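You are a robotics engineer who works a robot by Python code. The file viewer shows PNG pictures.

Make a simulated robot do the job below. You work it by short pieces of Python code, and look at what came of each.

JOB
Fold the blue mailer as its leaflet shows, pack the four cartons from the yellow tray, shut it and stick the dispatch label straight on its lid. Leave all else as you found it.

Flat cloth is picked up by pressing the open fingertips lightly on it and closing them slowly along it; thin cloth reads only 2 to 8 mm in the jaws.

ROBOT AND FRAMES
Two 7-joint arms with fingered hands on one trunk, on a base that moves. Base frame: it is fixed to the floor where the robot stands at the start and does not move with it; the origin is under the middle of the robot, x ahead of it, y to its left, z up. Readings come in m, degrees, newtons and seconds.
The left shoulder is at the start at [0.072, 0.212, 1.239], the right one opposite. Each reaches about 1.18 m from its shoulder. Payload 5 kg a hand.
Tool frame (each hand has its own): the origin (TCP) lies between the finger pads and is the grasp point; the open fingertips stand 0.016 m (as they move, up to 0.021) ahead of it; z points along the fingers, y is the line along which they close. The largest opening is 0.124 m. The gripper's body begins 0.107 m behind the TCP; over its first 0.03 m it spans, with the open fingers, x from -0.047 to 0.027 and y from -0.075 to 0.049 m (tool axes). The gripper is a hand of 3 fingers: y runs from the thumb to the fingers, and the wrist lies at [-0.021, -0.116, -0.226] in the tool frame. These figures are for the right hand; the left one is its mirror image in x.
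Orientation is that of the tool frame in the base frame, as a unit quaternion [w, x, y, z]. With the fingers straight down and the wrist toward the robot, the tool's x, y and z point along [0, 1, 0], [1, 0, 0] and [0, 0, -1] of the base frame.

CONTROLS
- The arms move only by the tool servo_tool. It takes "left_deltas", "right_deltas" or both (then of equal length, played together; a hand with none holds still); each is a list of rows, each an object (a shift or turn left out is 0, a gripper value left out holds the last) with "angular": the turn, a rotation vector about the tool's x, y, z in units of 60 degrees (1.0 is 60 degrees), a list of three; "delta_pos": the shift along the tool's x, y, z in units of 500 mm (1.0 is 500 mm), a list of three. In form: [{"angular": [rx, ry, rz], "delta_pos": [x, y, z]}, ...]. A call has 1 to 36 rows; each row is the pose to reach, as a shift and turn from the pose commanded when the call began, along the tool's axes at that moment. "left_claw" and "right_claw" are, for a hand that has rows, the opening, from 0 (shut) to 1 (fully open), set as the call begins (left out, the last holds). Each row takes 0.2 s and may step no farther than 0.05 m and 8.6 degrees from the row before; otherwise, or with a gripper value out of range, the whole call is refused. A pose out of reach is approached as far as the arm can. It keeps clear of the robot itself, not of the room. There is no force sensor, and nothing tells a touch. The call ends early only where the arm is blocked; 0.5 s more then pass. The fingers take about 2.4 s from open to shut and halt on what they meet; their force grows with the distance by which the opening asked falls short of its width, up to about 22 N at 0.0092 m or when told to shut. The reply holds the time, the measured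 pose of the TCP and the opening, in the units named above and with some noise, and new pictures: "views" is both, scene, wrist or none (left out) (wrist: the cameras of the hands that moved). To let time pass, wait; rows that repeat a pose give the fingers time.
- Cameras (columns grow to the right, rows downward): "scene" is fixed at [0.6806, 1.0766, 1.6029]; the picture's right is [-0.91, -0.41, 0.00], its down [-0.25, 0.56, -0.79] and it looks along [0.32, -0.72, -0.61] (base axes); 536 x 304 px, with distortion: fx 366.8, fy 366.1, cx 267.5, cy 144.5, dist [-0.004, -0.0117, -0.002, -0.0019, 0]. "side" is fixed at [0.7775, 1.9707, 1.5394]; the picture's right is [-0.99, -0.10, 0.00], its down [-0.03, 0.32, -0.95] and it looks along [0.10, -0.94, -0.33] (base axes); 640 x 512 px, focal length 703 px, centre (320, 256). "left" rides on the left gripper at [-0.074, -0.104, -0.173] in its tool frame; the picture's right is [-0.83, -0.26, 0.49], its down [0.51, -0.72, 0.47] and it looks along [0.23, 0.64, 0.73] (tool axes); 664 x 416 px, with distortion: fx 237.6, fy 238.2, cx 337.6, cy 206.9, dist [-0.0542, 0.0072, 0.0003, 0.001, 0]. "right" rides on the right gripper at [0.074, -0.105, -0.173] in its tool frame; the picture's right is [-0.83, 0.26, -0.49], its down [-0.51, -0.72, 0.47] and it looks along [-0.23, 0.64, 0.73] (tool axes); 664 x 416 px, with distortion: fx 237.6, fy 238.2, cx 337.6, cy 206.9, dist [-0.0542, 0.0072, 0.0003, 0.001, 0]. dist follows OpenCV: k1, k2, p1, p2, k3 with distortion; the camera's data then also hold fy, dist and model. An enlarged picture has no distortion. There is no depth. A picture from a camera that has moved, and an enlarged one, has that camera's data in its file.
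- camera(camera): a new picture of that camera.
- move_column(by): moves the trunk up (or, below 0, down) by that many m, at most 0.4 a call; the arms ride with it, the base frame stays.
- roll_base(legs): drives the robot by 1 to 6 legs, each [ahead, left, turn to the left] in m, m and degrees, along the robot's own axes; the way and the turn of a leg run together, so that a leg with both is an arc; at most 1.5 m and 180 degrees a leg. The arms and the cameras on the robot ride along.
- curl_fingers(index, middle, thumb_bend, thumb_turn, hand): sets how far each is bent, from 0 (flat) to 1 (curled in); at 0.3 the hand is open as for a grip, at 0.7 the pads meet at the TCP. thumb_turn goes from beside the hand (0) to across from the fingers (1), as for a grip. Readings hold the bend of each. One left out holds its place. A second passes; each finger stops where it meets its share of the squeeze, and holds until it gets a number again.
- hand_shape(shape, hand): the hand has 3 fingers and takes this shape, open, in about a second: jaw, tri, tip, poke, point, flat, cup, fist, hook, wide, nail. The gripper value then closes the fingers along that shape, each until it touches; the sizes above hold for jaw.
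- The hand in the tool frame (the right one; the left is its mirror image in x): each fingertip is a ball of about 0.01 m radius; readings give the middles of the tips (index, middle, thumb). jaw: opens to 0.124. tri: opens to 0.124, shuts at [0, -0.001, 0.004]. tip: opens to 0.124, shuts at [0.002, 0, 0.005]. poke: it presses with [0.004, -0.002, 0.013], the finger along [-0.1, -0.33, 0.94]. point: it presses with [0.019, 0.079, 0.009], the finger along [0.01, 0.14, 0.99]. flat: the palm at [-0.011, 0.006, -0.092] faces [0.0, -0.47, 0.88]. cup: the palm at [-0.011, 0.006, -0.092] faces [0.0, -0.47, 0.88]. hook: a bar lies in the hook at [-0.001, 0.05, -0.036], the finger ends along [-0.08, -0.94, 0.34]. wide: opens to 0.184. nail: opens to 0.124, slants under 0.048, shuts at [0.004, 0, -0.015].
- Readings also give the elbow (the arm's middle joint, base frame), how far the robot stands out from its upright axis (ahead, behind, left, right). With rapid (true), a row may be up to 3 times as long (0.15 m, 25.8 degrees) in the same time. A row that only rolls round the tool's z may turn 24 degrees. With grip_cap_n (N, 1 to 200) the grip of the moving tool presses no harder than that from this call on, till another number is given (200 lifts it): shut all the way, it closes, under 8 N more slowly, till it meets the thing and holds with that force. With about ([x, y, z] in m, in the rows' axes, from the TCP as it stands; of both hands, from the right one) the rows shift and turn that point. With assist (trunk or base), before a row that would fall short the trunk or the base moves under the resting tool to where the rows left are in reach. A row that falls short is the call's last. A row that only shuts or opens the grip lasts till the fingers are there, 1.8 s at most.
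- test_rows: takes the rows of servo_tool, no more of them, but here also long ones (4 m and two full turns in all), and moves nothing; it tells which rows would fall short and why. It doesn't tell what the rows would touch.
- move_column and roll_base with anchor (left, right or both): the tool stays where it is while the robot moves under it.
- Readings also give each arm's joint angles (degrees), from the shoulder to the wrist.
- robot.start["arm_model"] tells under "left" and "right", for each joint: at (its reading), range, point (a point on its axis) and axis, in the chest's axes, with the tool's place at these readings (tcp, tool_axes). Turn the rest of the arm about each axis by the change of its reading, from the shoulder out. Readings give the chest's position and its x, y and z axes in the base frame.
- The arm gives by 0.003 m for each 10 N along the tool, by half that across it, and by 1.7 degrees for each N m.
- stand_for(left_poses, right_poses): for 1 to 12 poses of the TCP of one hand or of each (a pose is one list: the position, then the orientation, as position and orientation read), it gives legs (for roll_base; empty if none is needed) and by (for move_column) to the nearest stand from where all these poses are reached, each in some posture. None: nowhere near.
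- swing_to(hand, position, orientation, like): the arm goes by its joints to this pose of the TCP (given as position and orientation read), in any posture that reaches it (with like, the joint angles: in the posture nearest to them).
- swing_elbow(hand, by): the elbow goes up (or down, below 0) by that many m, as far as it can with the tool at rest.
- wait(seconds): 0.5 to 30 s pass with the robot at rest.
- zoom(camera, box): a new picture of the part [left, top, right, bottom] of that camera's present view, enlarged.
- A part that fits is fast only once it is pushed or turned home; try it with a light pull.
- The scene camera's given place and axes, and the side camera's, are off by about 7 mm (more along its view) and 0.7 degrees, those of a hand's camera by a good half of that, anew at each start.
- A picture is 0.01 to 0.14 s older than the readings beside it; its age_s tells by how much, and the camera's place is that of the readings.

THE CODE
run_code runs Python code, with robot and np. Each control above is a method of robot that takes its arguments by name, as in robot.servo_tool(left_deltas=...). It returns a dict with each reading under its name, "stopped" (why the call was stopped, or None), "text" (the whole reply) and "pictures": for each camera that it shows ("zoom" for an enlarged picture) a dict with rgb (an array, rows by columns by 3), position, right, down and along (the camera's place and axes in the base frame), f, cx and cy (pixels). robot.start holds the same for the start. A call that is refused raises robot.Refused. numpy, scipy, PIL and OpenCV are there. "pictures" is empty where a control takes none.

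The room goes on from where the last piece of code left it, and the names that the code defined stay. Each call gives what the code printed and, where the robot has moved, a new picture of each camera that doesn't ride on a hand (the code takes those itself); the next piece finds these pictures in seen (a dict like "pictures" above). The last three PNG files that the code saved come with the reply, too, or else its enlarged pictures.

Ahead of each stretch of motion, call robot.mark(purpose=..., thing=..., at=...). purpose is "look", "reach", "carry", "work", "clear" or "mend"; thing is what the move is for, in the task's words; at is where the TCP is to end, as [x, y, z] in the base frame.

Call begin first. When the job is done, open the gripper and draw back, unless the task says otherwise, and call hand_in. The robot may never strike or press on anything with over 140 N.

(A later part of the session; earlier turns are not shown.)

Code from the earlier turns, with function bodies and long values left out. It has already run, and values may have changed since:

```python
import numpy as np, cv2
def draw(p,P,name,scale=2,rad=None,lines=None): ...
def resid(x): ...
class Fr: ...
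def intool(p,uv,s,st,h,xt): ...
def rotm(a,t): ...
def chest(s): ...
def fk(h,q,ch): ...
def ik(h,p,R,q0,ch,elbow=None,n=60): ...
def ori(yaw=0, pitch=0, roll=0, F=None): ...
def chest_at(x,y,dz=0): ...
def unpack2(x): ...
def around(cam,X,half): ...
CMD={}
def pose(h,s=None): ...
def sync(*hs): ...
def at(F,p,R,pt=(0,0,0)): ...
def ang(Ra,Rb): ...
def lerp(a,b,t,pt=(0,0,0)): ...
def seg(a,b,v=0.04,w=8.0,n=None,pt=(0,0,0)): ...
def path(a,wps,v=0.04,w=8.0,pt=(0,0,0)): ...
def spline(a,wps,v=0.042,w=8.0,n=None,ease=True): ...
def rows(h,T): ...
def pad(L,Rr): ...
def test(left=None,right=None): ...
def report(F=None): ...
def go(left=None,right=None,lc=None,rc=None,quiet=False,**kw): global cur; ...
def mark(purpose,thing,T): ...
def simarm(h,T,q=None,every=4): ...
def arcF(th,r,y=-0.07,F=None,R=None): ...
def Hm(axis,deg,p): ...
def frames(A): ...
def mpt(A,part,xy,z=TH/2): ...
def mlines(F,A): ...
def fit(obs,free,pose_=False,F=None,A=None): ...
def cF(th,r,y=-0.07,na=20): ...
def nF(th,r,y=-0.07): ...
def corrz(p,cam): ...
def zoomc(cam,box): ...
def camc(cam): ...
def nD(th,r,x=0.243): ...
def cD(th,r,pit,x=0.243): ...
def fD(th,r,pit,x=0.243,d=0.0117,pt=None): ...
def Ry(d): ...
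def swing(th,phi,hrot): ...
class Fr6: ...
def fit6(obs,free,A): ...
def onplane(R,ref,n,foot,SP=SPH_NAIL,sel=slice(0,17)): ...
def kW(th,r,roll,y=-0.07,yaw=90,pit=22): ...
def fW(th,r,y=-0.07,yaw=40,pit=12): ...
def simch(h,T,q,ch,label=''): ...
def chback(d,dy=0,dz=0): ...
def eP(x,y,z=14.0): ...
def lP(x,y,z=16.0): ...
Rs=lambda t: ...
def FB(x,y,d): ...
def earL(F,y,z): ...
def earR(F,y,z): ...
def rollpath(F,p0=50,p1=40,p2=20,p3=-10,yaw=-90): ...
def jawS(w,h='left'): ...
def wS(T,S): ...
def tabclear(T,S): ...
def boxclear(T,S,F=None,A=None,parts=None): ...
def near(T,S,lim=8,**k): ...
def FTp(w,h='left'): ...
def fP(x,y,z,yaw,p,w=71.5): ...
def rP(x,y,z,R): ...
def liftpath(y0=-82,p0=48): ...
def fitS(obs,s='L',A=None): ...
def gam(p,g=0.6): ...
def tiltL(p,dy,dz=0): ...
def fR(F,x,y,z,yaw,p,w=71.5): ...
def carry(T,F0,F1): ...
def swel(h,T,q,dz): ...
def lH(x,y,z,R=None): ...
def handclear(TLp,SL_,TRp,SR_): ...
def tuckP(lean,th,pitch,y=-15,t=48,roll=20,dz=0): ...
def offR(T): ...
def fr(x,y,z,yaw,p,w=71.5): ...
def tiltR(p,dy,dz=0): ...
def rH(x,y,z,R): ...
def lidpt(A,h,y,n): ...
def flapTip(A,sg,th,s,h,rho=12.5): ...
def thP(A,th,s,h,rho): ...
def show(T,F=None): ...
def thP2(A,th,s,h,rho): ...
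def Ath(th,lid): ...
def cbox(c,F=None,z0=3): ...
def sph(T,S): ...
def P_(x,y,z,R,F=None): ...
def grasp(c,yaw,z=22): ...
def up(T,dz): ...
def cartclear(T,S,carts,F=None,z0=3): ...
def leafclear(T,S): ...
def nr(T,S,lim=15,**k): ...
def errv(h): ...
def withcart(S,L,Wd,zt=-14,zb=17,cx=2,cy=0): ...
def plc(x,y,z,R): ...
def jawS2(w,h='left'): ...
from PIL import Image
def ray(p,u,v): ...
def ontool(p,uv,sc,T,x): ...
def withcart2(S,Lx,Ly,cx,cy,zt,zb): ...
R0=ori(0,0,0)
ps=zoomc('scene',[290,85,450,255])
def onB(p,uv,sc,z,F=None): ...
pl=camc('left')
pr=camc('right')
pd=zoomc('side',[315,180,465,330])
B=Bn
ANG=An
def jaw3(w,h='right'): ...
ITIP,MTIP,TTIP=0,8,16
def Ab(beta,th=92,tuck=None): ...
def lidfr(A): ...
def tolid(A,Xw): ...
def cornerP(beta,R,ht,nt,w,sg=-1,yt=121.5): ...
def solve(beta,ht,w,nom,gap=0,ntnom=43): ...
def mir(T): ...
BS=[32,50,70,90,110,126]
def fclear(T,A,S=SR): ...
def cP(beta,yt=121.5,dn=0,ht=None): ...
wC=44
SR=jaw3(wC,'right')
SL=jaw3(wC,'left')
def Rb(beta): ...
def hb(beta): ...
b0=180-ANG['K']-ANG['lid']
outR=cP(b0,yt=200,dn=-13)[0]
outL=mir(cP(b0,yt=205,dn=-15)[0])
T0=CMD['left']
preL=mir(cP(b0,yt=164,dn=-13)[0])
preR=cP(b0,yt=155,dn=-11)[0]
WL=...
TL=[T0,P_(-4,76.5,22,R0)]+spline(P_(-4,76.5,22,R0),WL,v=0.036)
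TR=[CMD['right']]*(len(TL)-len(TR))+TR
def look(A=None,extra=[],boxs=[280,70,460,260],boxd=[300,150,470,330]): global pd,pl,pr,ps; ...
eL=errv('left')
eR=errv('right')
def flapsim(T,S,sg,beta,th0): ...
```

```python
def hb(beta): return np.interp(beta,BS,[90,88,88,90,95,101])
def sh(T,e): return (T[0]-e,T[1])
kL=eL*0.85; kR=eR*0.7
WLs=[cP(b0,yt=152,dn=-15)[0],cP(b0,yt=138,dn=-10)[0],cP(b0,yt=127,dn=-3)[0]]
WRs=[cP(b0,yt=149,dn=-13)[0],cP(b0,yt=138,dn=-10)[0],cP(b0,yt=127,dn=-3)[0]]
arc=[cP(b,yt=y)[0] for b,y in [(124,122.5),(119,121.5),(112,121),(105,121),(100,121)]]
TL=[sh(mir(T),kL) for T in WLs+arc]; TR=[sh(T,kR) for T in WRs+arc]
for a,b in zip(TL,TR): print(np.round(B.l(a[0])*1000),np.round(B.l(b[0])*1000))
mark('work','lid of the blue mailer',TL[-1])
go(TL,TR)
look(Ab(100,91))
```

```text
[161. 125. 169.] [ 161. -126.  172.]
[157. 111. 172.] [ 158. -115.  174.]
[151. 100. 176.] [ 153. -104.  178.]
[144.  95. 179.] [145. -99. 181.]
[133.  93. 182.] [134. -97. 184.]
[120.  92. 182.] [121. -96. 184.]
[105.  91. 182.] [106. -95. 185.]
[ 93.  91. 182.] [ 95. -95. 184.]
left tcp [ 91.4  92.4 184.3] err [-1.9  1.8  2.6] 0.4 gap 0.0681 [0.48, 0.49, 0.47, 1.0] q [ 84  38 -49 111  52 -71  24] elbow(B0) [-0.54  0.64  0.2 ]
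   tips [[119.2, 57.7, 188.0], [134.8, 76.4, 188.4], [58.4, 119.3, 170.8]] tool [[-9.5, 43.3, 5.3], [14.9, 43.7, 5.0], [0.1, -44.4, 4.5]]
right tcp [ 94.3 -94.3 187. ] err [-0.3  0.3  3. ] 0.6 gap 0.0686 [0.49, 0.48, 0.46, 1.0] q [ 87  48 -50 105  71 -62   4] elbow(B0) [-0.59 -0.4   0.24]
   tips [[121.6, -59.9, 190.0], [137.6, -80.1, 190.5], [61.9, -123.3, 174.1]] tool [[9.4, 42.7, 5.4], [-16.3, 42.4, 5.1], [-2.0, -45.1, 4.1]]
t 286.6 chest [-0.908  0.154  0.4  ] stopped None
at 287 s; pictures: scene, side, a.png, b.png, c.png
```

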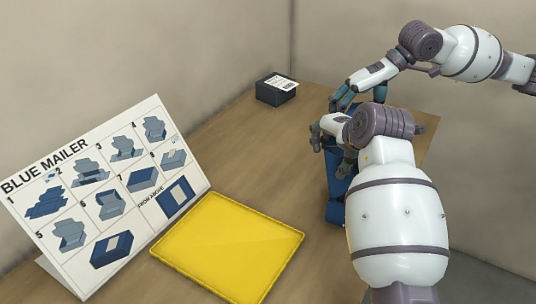

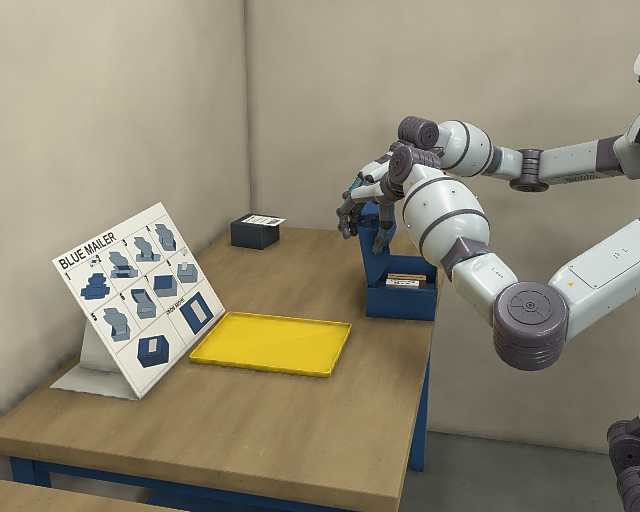

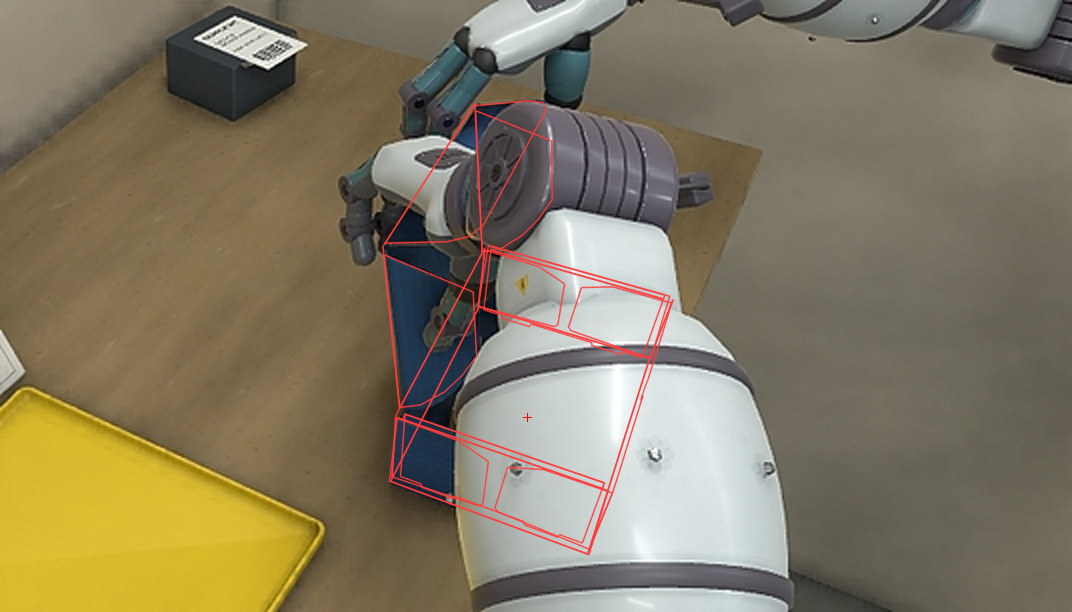

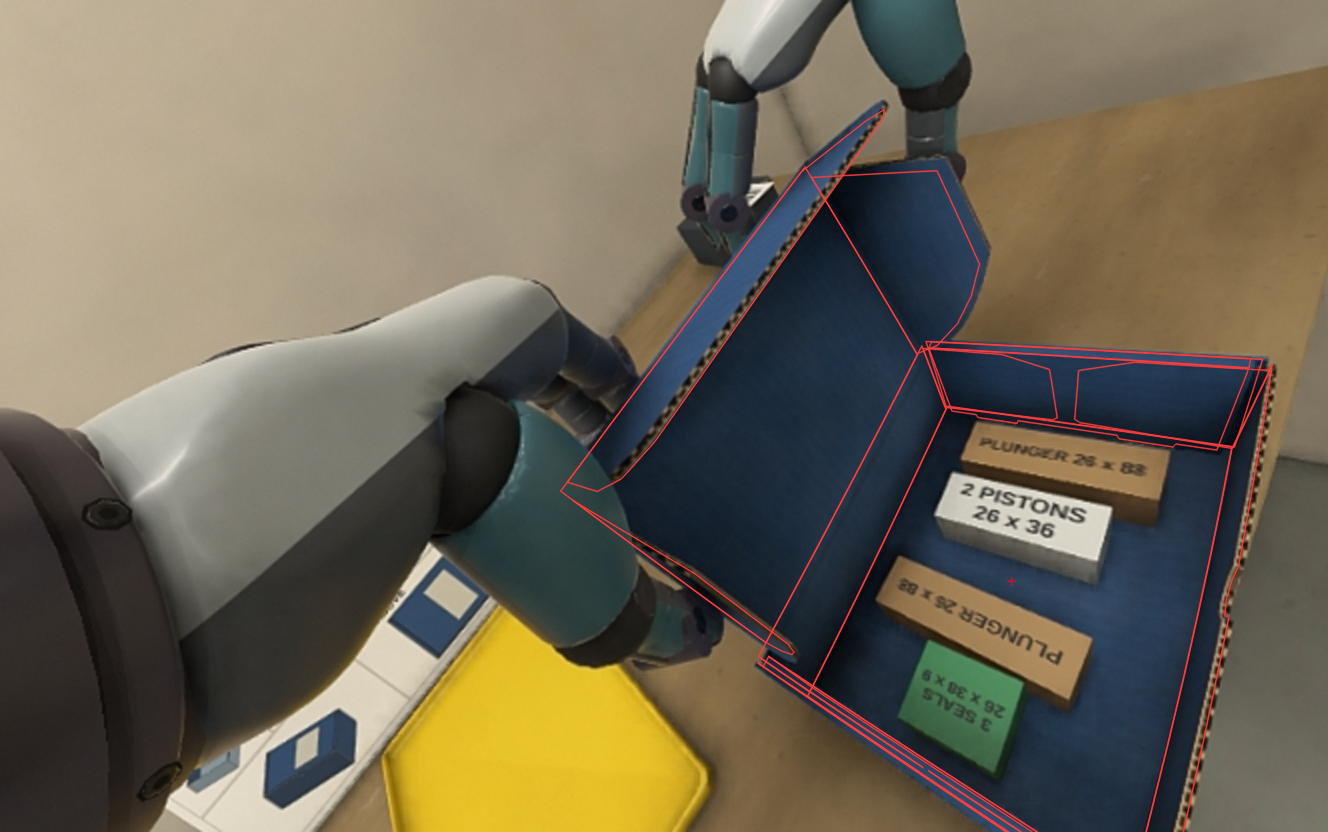

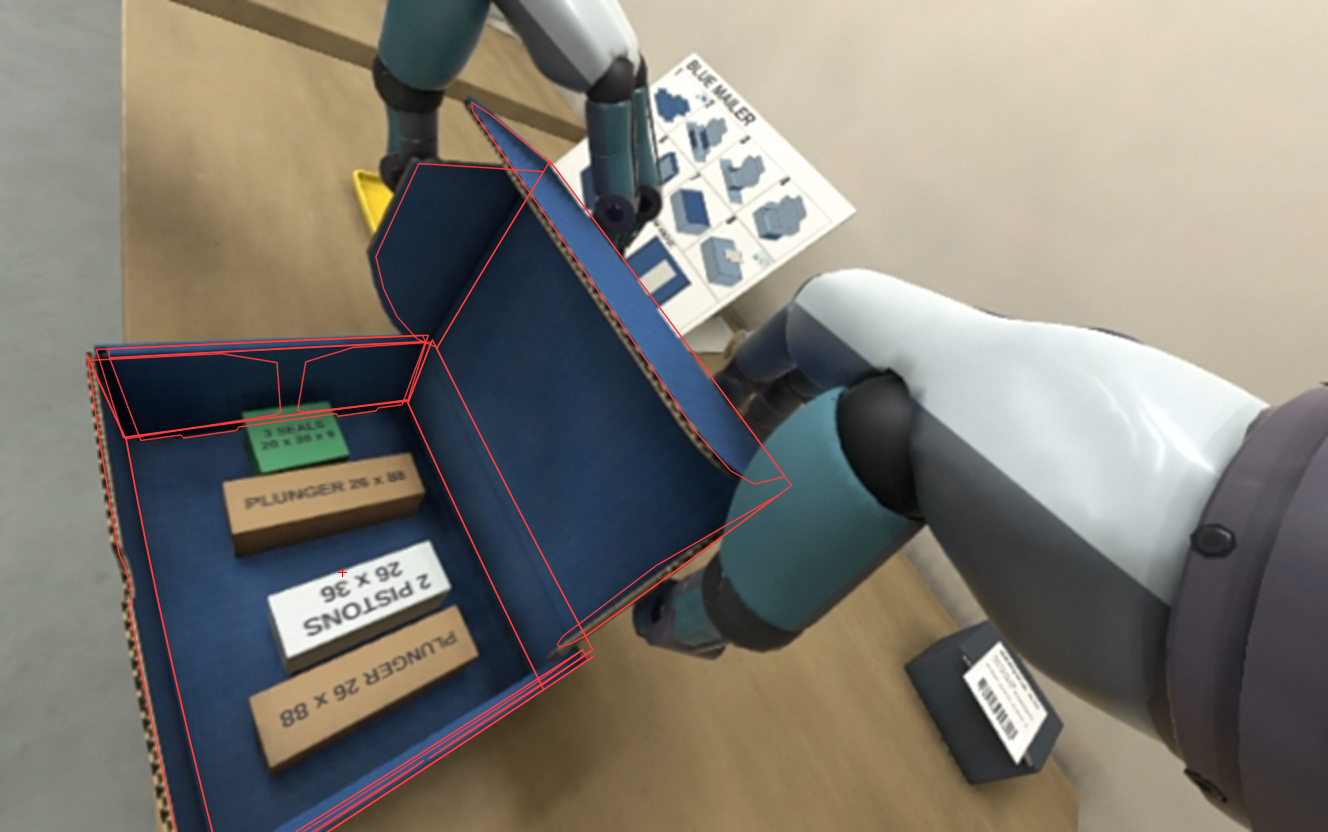

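```python
A1=Ab(100,91)
obs=[(pl,(946,156),2,'dR',(277,-173.5)),(pl,(990,247),2,'dR',(219,-173.5)),(pr,(415,161),2,'dL',(277,173.5)),(pr,(370,250),2,'dL',(219,173.5)),(ps,(385,246),2,'lid',(306,109.5)),(pl,(884,102),2,'tuck',(370,-95)),(pr,(470,99),2,'tuck',(370,95))]
_,A1=fit(obs,['K','lid','dR','dL','tuck'],False,A=A1)
zl=zoomc('left',[330,260,450,350]); zr=zoomc('right',[240,260,360,350])
o=[B.w(np.zeros(3))]
draw(zl,o,'a.png',scale=2,lines=mlines(B,A1)); draw(zr,o,'b.png',scale=2,lines=mlines(B,A1)); draw(pl,o,'c.png',scale=2,lines=mlines(B,A1))
```

```text
{'K': np.float64(90.7), 'lid': np.float64(-11.7), 'dR': np.float64(80.5), 'dL': np.float64(89.5), 'tuck': np.float64(77.7)} pose(B0) [-276.7   96.2    0. ] 4.02 res mm [ 0.  -0.6 -0.4  0.4 -0.4 -1.  -0.3  1.2 -0.7  0.8  0.2  0.9  0.2 -0.9]
at 287 s; pictures: a.png, b.png, c.png
```

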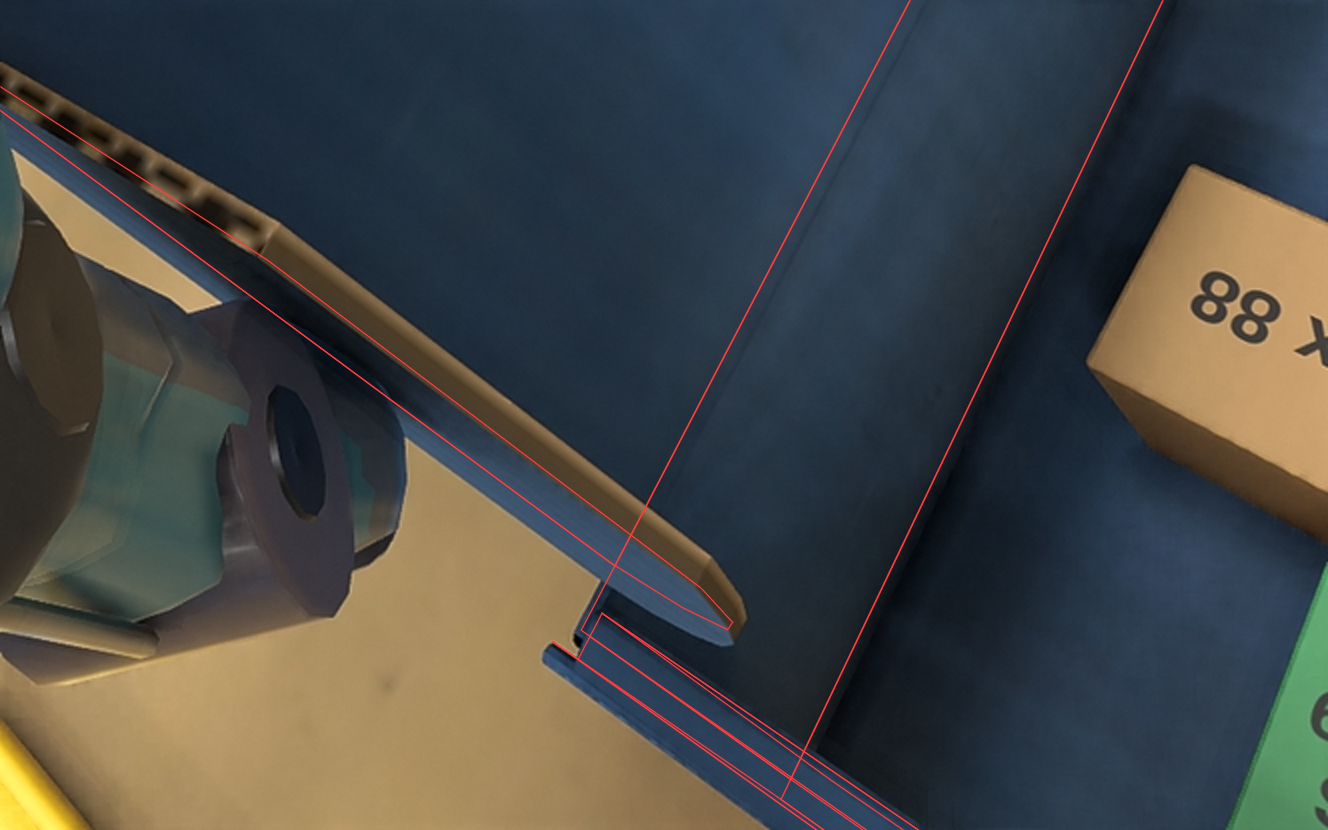

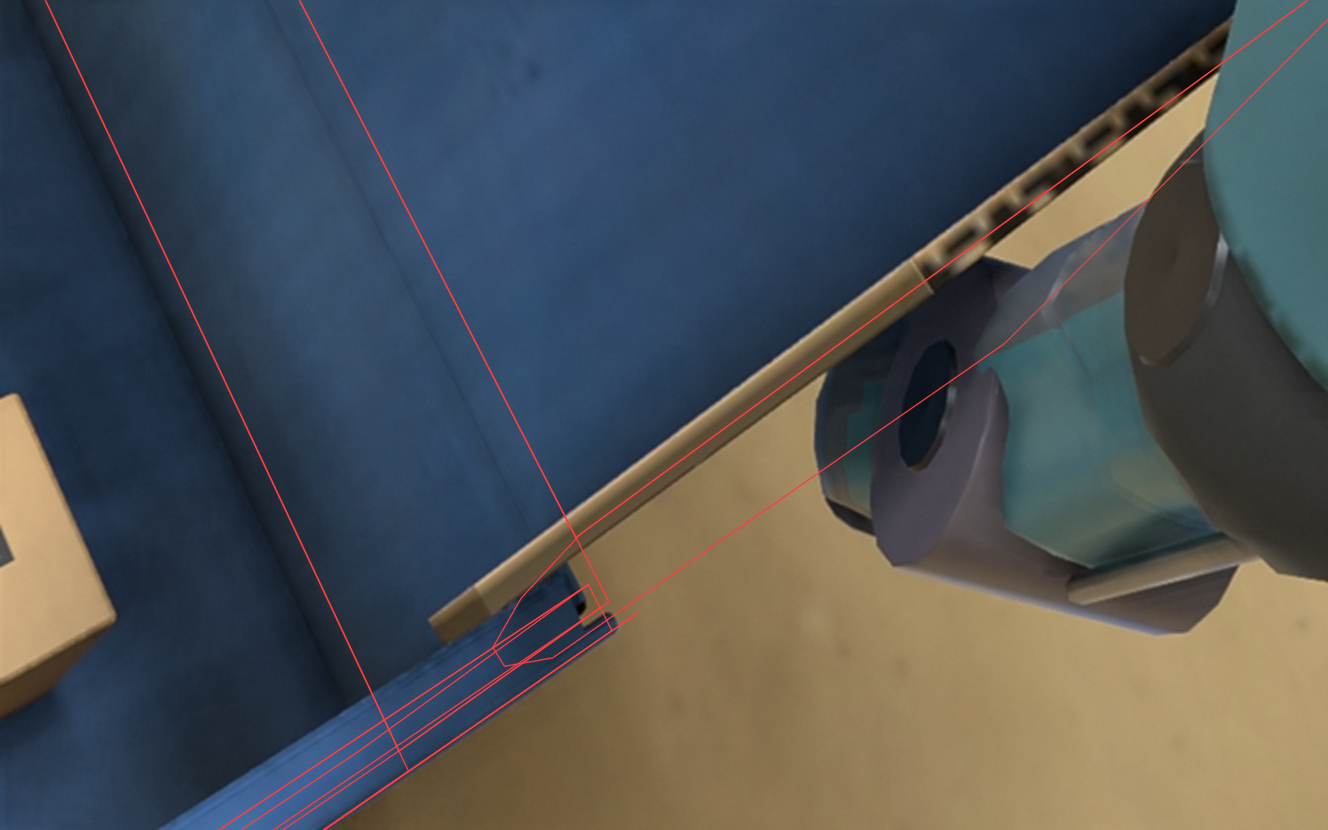

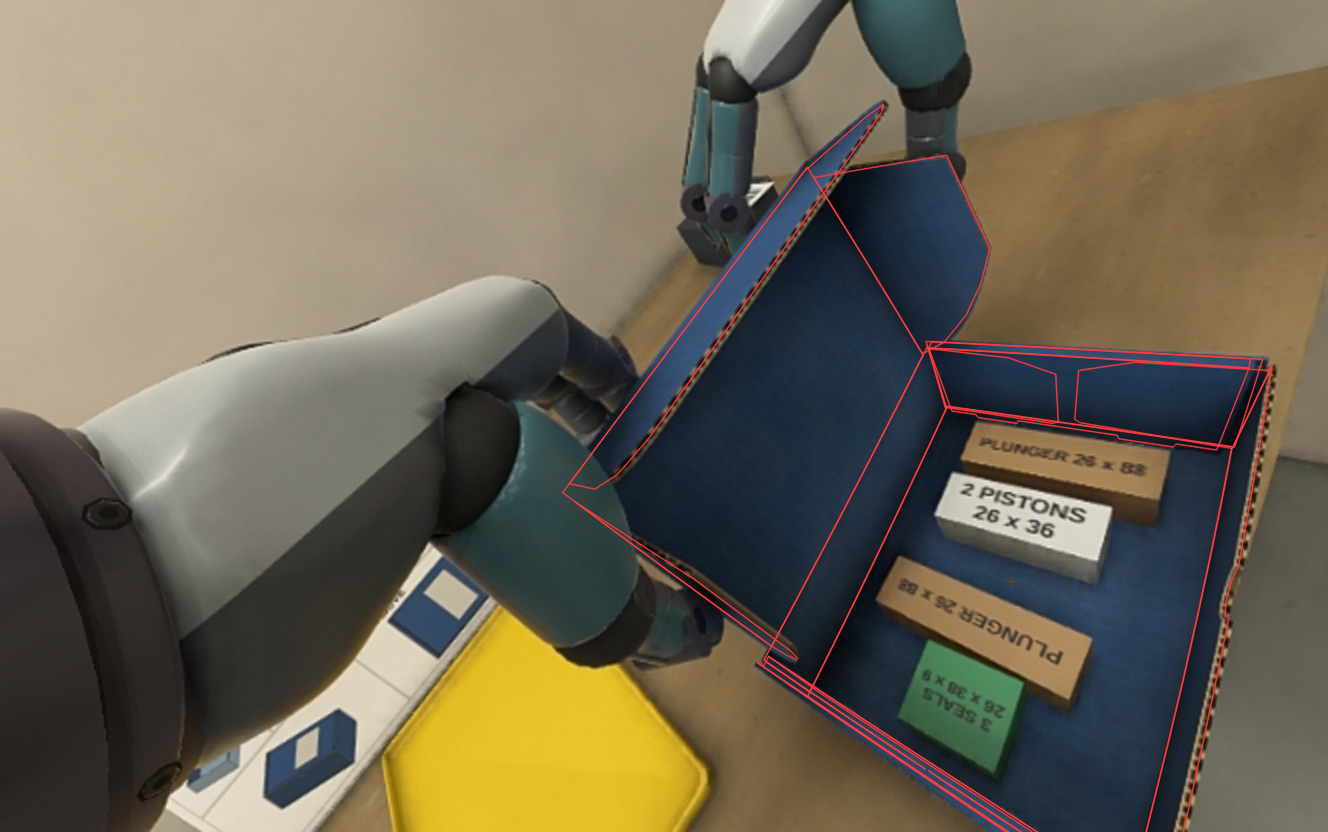

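```python
print(B.l(np.array(zr['position']))*1000,B.l(np.array(zl['position']))*1000)
obs=[(pl,(946,156),2,'dR',(277,-173.5)),(pl,(990,247),2,'dR',(219,-173.5)),(pr,(415,161),2,'dL',(277,173.5)),(pr,(370,250),2,'dL',(219,173.5)),(ps,(385,246),2,'lid',(306,109.5)),(pl,(884,102),2,'tuck',(370,-95)),(pr,(470,99),2,'tuck',(370,95)),
 (zr,(924,277),2,'dR',(277,-173.5)),(zl,(269,237),2,'dL',(277,173.5)),(zr,(580,605),2,'K',(152,-118)),(zl,(580,637),2,'K',(152,118)),(zr,(612,620),2,'sR',(80.5,-195)),(zl,(549,653),2,'sL',(80.5,195)),(pl,(1233,447),2,'base',(-78.3,-113.3)),(pr,(127,437),2,'base',(-78.3,113.3)),(pl,(946,407),2,'base',(78.3,-113.3)),(pr,(408,402),2,'base',(78.3,113.3))]
B1,A1=fit(obs,['K','lid','dR','dL','tuck'],True,A=A1)
draw(zl,o,'a.png',scale=2,lines=mlines(B1,A1)); draw(zr,o,'b.png',scale=2,lines=mlines(B1,A1))
```

```text
[ -62.44450777 -120.79490496  332.28092236] [-62.02274941 119.0645628  333.38282702]
{'K': np.float64(91.5), 'lid': np.float64(-13.2), 'dR': np.float64(84.5), 'dL': np.float64(90.8), 'tuck': np.float64(78.0)} pose(B0) [-277.9   96.8    0. ] 3.67 res mm [ 0.1  1.2  0.6  2.7  0.2 -0.7 -0.5  1.3 -1.   1.   0.7  0.8  0.6 -1.
  2.3  1.   0.2  0.5  1.1  0.9  1.1  0.1  1.6 -0.1  0.5 -1.2 -1.3  6.4
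  1.   4.5  0.9  5.6 -0.5  4.1]
at 287 s; pictures: a.png, b.png
```

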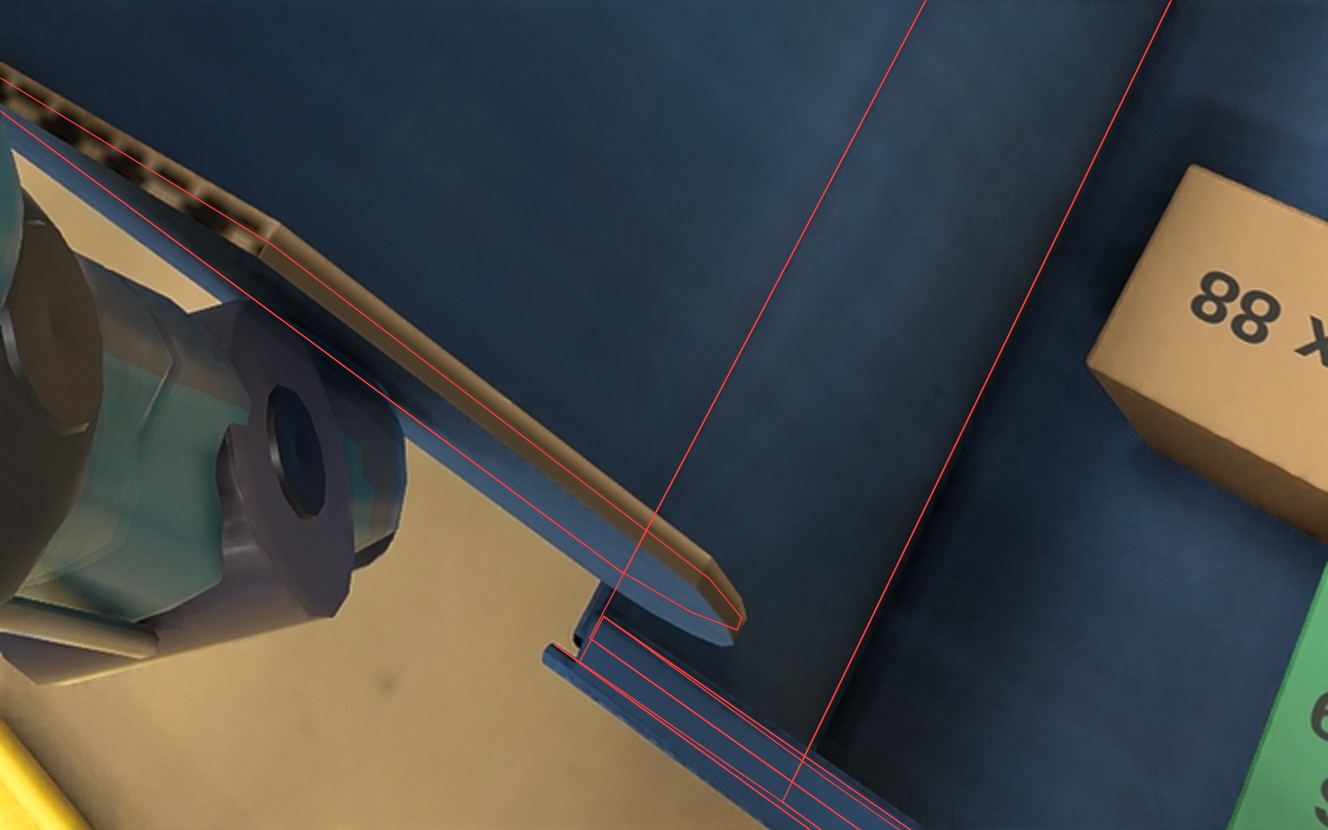

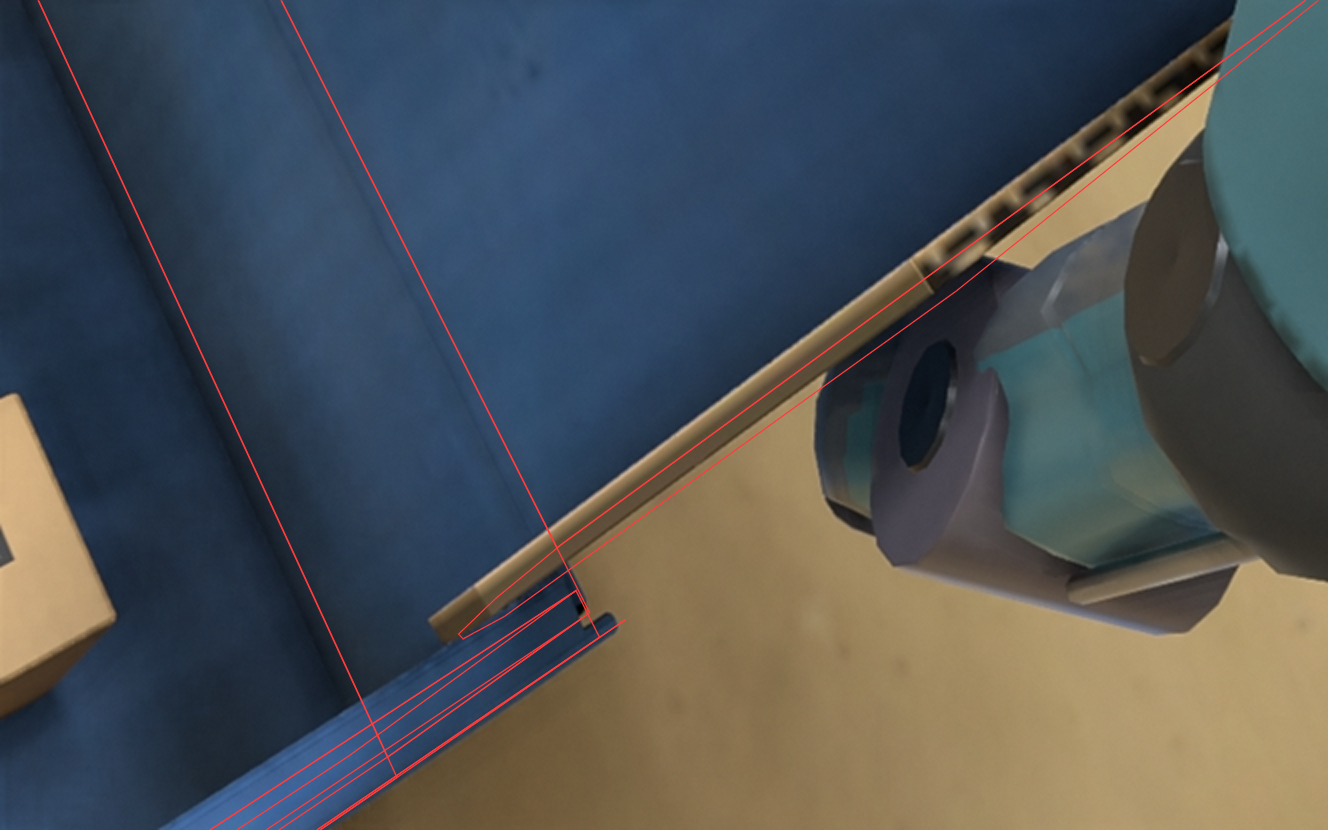

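```python
Bold=B; B=B1; ANG.update(K=91.5,tuck=78)
eL=errv('left'); eR=errv('right')
print(np.round(B.l(pose('left')[0])*1000,1),np.round(B.l(pose('right')[0])*1000,1), tolid(A1,wS(pose('left'),SL[[0,TTIP]])),tolid(A1,wS(pose('right'),SR[[0,TTIP]])))
# thumb y now: left 119.3+, right -123.3 ; wanted: left 2 mm, right 5.5 mm farther in
yl=B.l(wS(CMD['left'],SL)[TTIP])[1]*1000; yr=B.l(wS(CMD['right'],SR)[TTIP])[1]*1000; print(yl,yr)
def arcL(b,y,**k): 
    T=mir(cP(b,yt=y,**k)[0]); return (T[0]-B.R@np.array([-0.001,0,0.002]),T[1])
def arcR(b,y,**k):
    T=cP(b,yt=y,**k)[0]; return (T[0]-B.R@np.array([0,0,0.002]),T[1])
YL=yl-2; YR=-yr-5.5
bs=[97,91,84,77,71,66]
TL=[arcL(b,YL+d) for b,d in zip(bs,[1,0,0,0,0,0])]; TR=[arcR(b,YR+d) for b,d in zip(bs,[3,1,0,0,0,0])]
for a,b in zip(TL,TR): print(np.round(B.l(a[0])*1000),np.round(B.l(b[0])*1000))
mark('work','lid of the blue mailer',TL[-1])
go(TL,TR)
A2=Ab(66,94)
look(A2)
zl=zoomc('left',[330,260,450,350]); zr=zoomc('right',[220,260,340,350])
draw(zl,o,'a.png',scale=2); draw(zr,o,'d.png',scale=2)
im=np.hstack([cv2.resize(gam(zl,0.6) if not isinstance(gam(zl,0.6),dict) else gam(zl,0.6)['rgb'],None,fx=1,fy=1),cv2.resize(gam(zr,0.6) if not isinstance(gam(zr,0.6),dict) else gam(zr,0.6)['rgb'],None,fx=1,fy=1)])
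Image.fromarray(im).save('a.png')
draw(pl,o,'b.png',scale=2,lines=mlines(B,A2)); draw(pr,o,'c.png',scale=2,lines=mlines(B,A2))
```

```text
[ 91.9  92.3 184.3] [ 95.9 -94.4 187. ] [[121.11518828  57.72683615 -18.87954326]
 [ 92.12531451 119.10654241  38.63235881]] [[ 124.03207101  -59.37378996  -21.92144328]
 [  96.02589985 -121.73000282   35.02464609]]
117.30079835699738 -121.89727486857123
[ 83.  89. 181.] [ 82. -92. 181.]
[ 72.  87. 178.] [ 71. -90. 178.]
[ 58.  87. 173.] [ 57. -88. 173.]
[ 45.  86. 167.] [ 44. -87. 167.]
[ 37.  86. 161.] [ 36. -87. 161.]
[ 30.  86. 155.] [ 29. -87. 155.]
left tcp [ 28.9  88.9 155.9] err [-1.2  3.4  0.5] 0.2 gap 0.0663 [0.48, 0.49, 0.49, 1.0] q [ 74  45 -47 121  52 -54  18] elbow(B0) [-0.61  0.68  0.16]
   tips [[49.4, 51.1, 167.8], [67.9, 67.0, 168.3], [3.6, 117.6, 136.2]] tool [[-9.5, 43.3, 5.3], [14.9, 43.7, 5.0], [-0.1, -42.9, 3.3]]
right tcp [ 28.7 -85.6 157.7] err [-0.4  1.   2.3] 0.3 gap 0.0665 [0.49, 0.48, 0.49, 1.0] q [ 75  56 -47 114  80 -45  -8] elbow(B0) [-0.67 -0.44  0.22]
   tips [[48.7, -48.2, 169.4], [67.9, -65.4, 169.6], [2.2, -115.7, 138.0]] tool [[9.4, 42.7, 5.4], [-16.3, 42.4, 5.1], [0.3, -44.6, 2.5]]
t 288.2 chest [-0.908  0.154  0.4  ] stopped None
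at 288 s; pictures: scene, side, a.png, b.png, c.png
```

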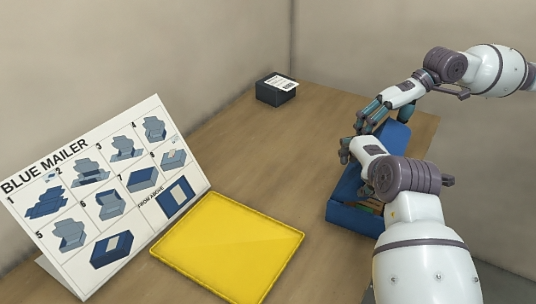

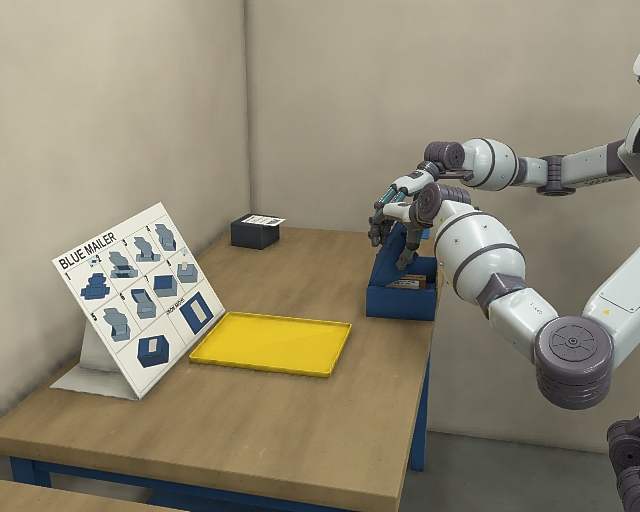

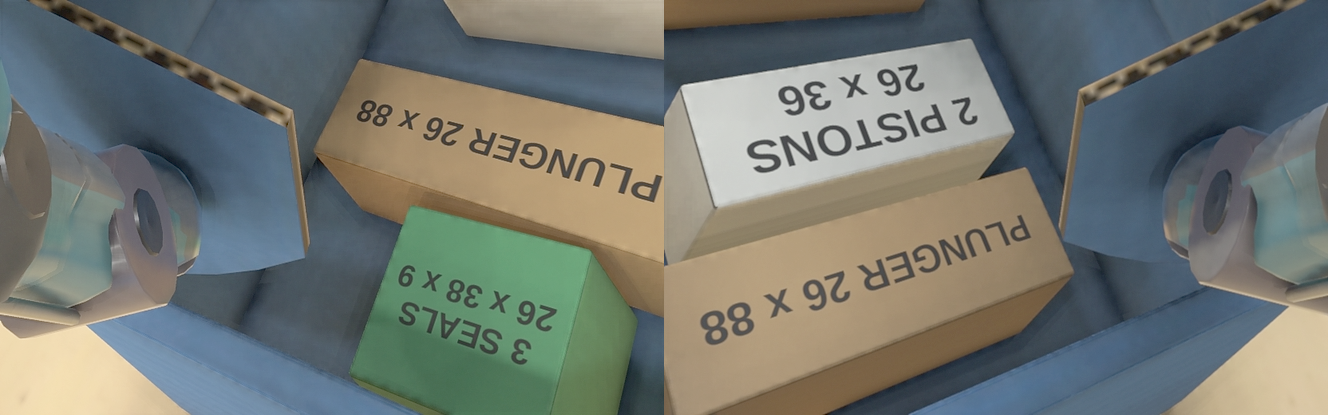

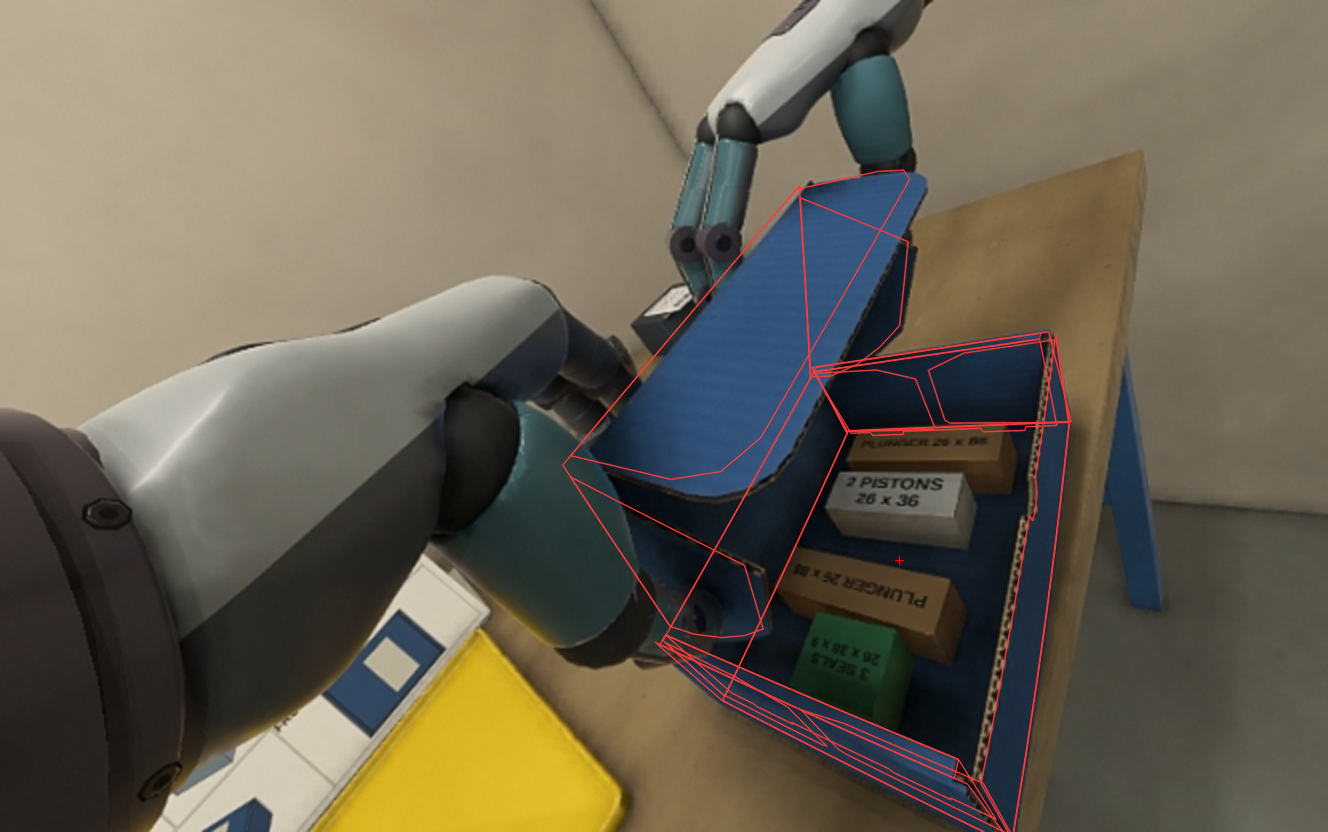

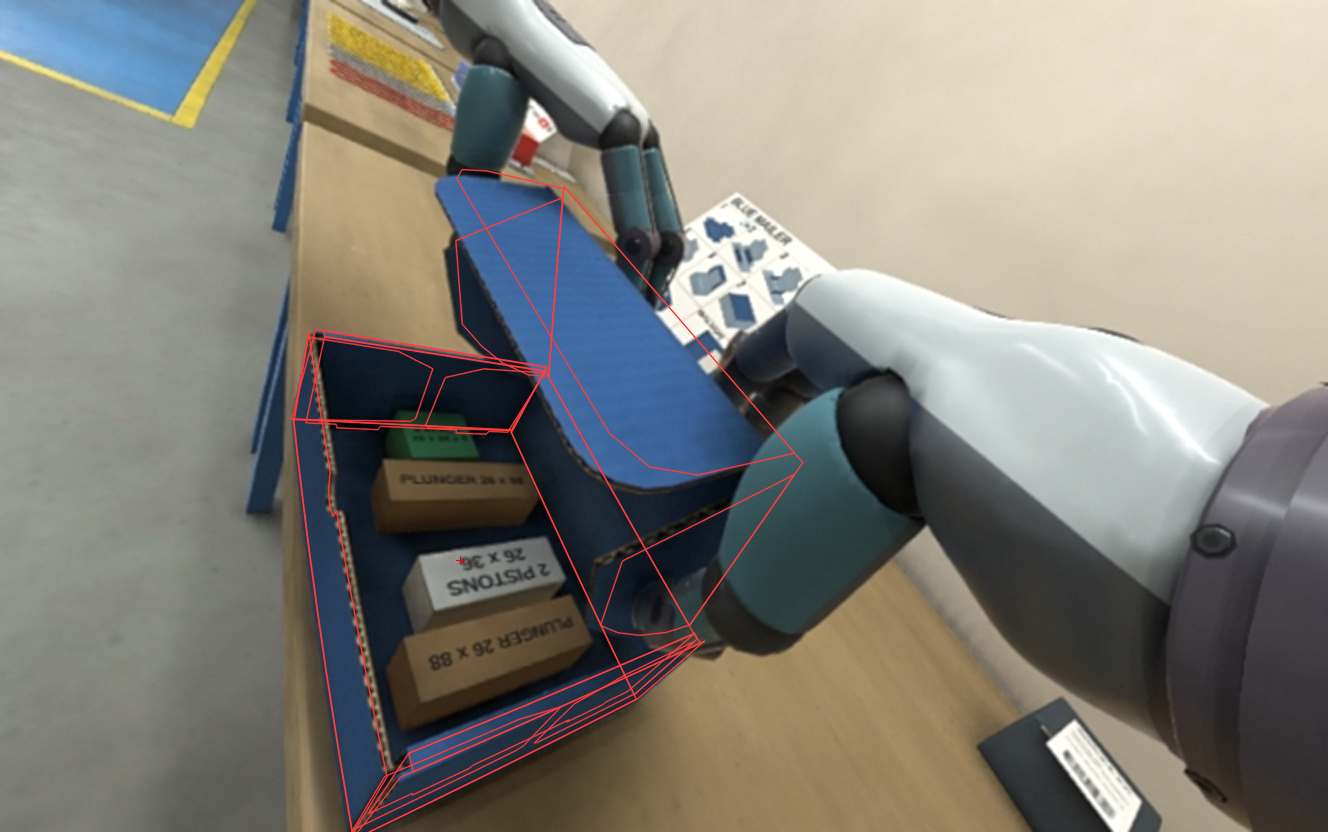

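```python
obs=[(zl,(287,116),1,'dL',(277,173.5)),(zl,(307,251),1,'dL',(219,173.5)),(zr,(1081-664,96),1,'dR',(277,-173.5)),(zr,(1062-664,229),1,'dR',(219,-173.5)),(pl,(916,247),2,'dR',(277,-173.5)),(pr,(445,250),2,'dL',(277,173.5)),(pl,(924,182),2,'tuck',(367,-99)),(pr,(438,184),2,'tuck',(367,99)),(pl,(808,185),2,'lid',(306,-109.5)),(pr,(555,188),2,'lid',(306,109.5))]
_,A2=fit(obs,['K','lid','dR','dL','tuck'],False,A=A2)
print('beta',180-A2['K']-A2['lid'])
print(tolid(A2,wS(pose('left'),SL[[0,TTIP]])),tolid(A2,wS(pose('right'),SR[[0,TTIP]])))
pd=zoomc('side',[345,205,455,330]); draw(pd,o,'a.png',scale=2,lines=mlines(B,A2))
```

```text
{'K': np.float64(91.7), 'lid': np.float64(25.1), 'dR': np.float64(97.1), 'dL': np.float64(95.5), 'tuck': np.float64(81.6)} pose(B0) [-277.9   96.8    0. ] 3.67 res mm [ 0.7  0.   0.5 -0.3  1.3 -0.2  0.4  0.3  0.6  1.8 -0.1 -1.3 -1.5  0.7
  2.9 -0.7  2.1  0.4 -2.5 -1.4]
beta 63.17355969876576
[[ 96.76553591  51.00876997 -18.47906364]
 [ 88.73405101 118.72307715  38.66783352]] [[  98.65566538  -47.66451715  -18.98178442]
 [  90.24550302 -115.52329993   37.93881614]]
at 288 s; pictures: a.png
```

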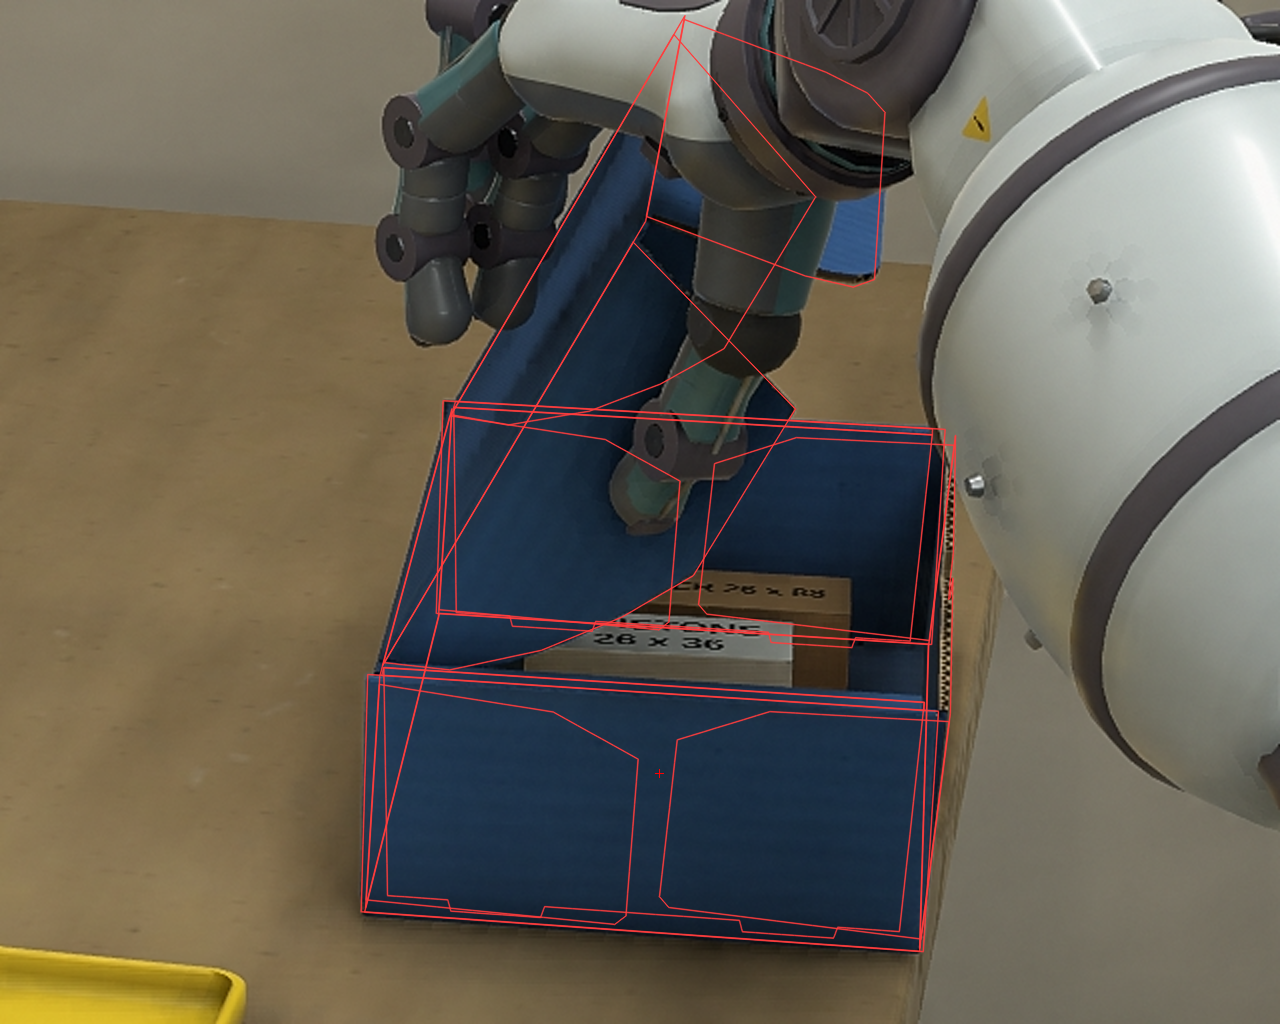

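```python
ANG.update(K=91.7,tuck=80)
bs=[60,53,46,40,35.5,32.5]
TL=[arcL(b,YL+d) for b,d in zip(bs,[0.5,1,1.5,1.5,1.5,1.5])]; TR=[arcR(b+e,YR+d) for b,d,e in zip(bs,[1.5,3,3.5,4,4,4],[0,0,0,0.5,1,1.5])]
for a,b in zip(TL,TR): print(np.round(B.l(a[0])*1000),np.round(B.l(wS(a,SL)[TTIP])*1000,1),np.round(B.l(wS(b,SR)[TTIP])*1000,1))
mark('work','lid of the blue mailer',TL[-1])
go(TL,TR)
A3=Ab(31,92)
look(A3)
pd=zoomc('side',[345,205,455,330]); draw(pd,o,'a.png',scale=2,lines=mlines(B,A3))
draw(pl,o,'b.png',scale=2,lines=mlines(B,A3)); draw(pr,o,'c.png',scale=2,lines=mlines(B,A3))
```

```text
[ 22.  86. 148.] [ -2.7 115.8 126.5] [  -3.7 -117.9  126.5]
[ 15.  86. 139.] [ -8.8 116.3 116.2] [  -9.8 -119.4  116.2]
[  9.  87. 129.] [-14.  116.8 105.4] [ -15.  -119.9  105.4]
[  4.  87. 121.] [-17.6 116.8  96. ] [ -18.3 -120.4   96.8]
[  2.  87. 114.] [-19.6 116.8  88.7] [ -20.2 -120.4   90.3]
[  0.  87. 110.] [-20.5 116.8  83.9] [ -21.1 -120.4   86.2]
left tcp [ -1.3  88.4 114.4] err [-1.8  1.4  4.6] 0.4 gap 0.0661 [0.47, 0.49, 0.5, 1.0] q [ 65  50 -46 123  53 -38  10] elbow(B0) [-0.66  0.71  0.15]
   tips [[15.9, 50.4, 133.9], [33.9, 64.4, 132.8], [-20.6, 117.1, 89.0]] tool [[-7.9, 45.1, 4.5], [14.9, 43.7, 5.0], [0.8, -42.7, 3.8]]
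right tcp [ -0.  -88.6 116.1] err [-0.   2.   4.2] 0.5 gap 0.068 [0.48, 0.48, 0.49, 1.0] q [ 65  59 -44 115  94 -35 -28] elbow(B0) [-0.71 -0.46  0.2 ]
   tips [[16.3, -51.0, 134.0], [35.9, -66.2, 133.4], [-20.1, -118.5, 90.5]] tool [[8.4, 43.7, 4.9], [-16.3, 42.4, 5.1], [-0.8, -44.0, 3.8]]
t 289.9 chest [-0.908  0.156  0.401] stopped None
at 290 s; pictures: scene, side, a.png, b.png, c.png
```

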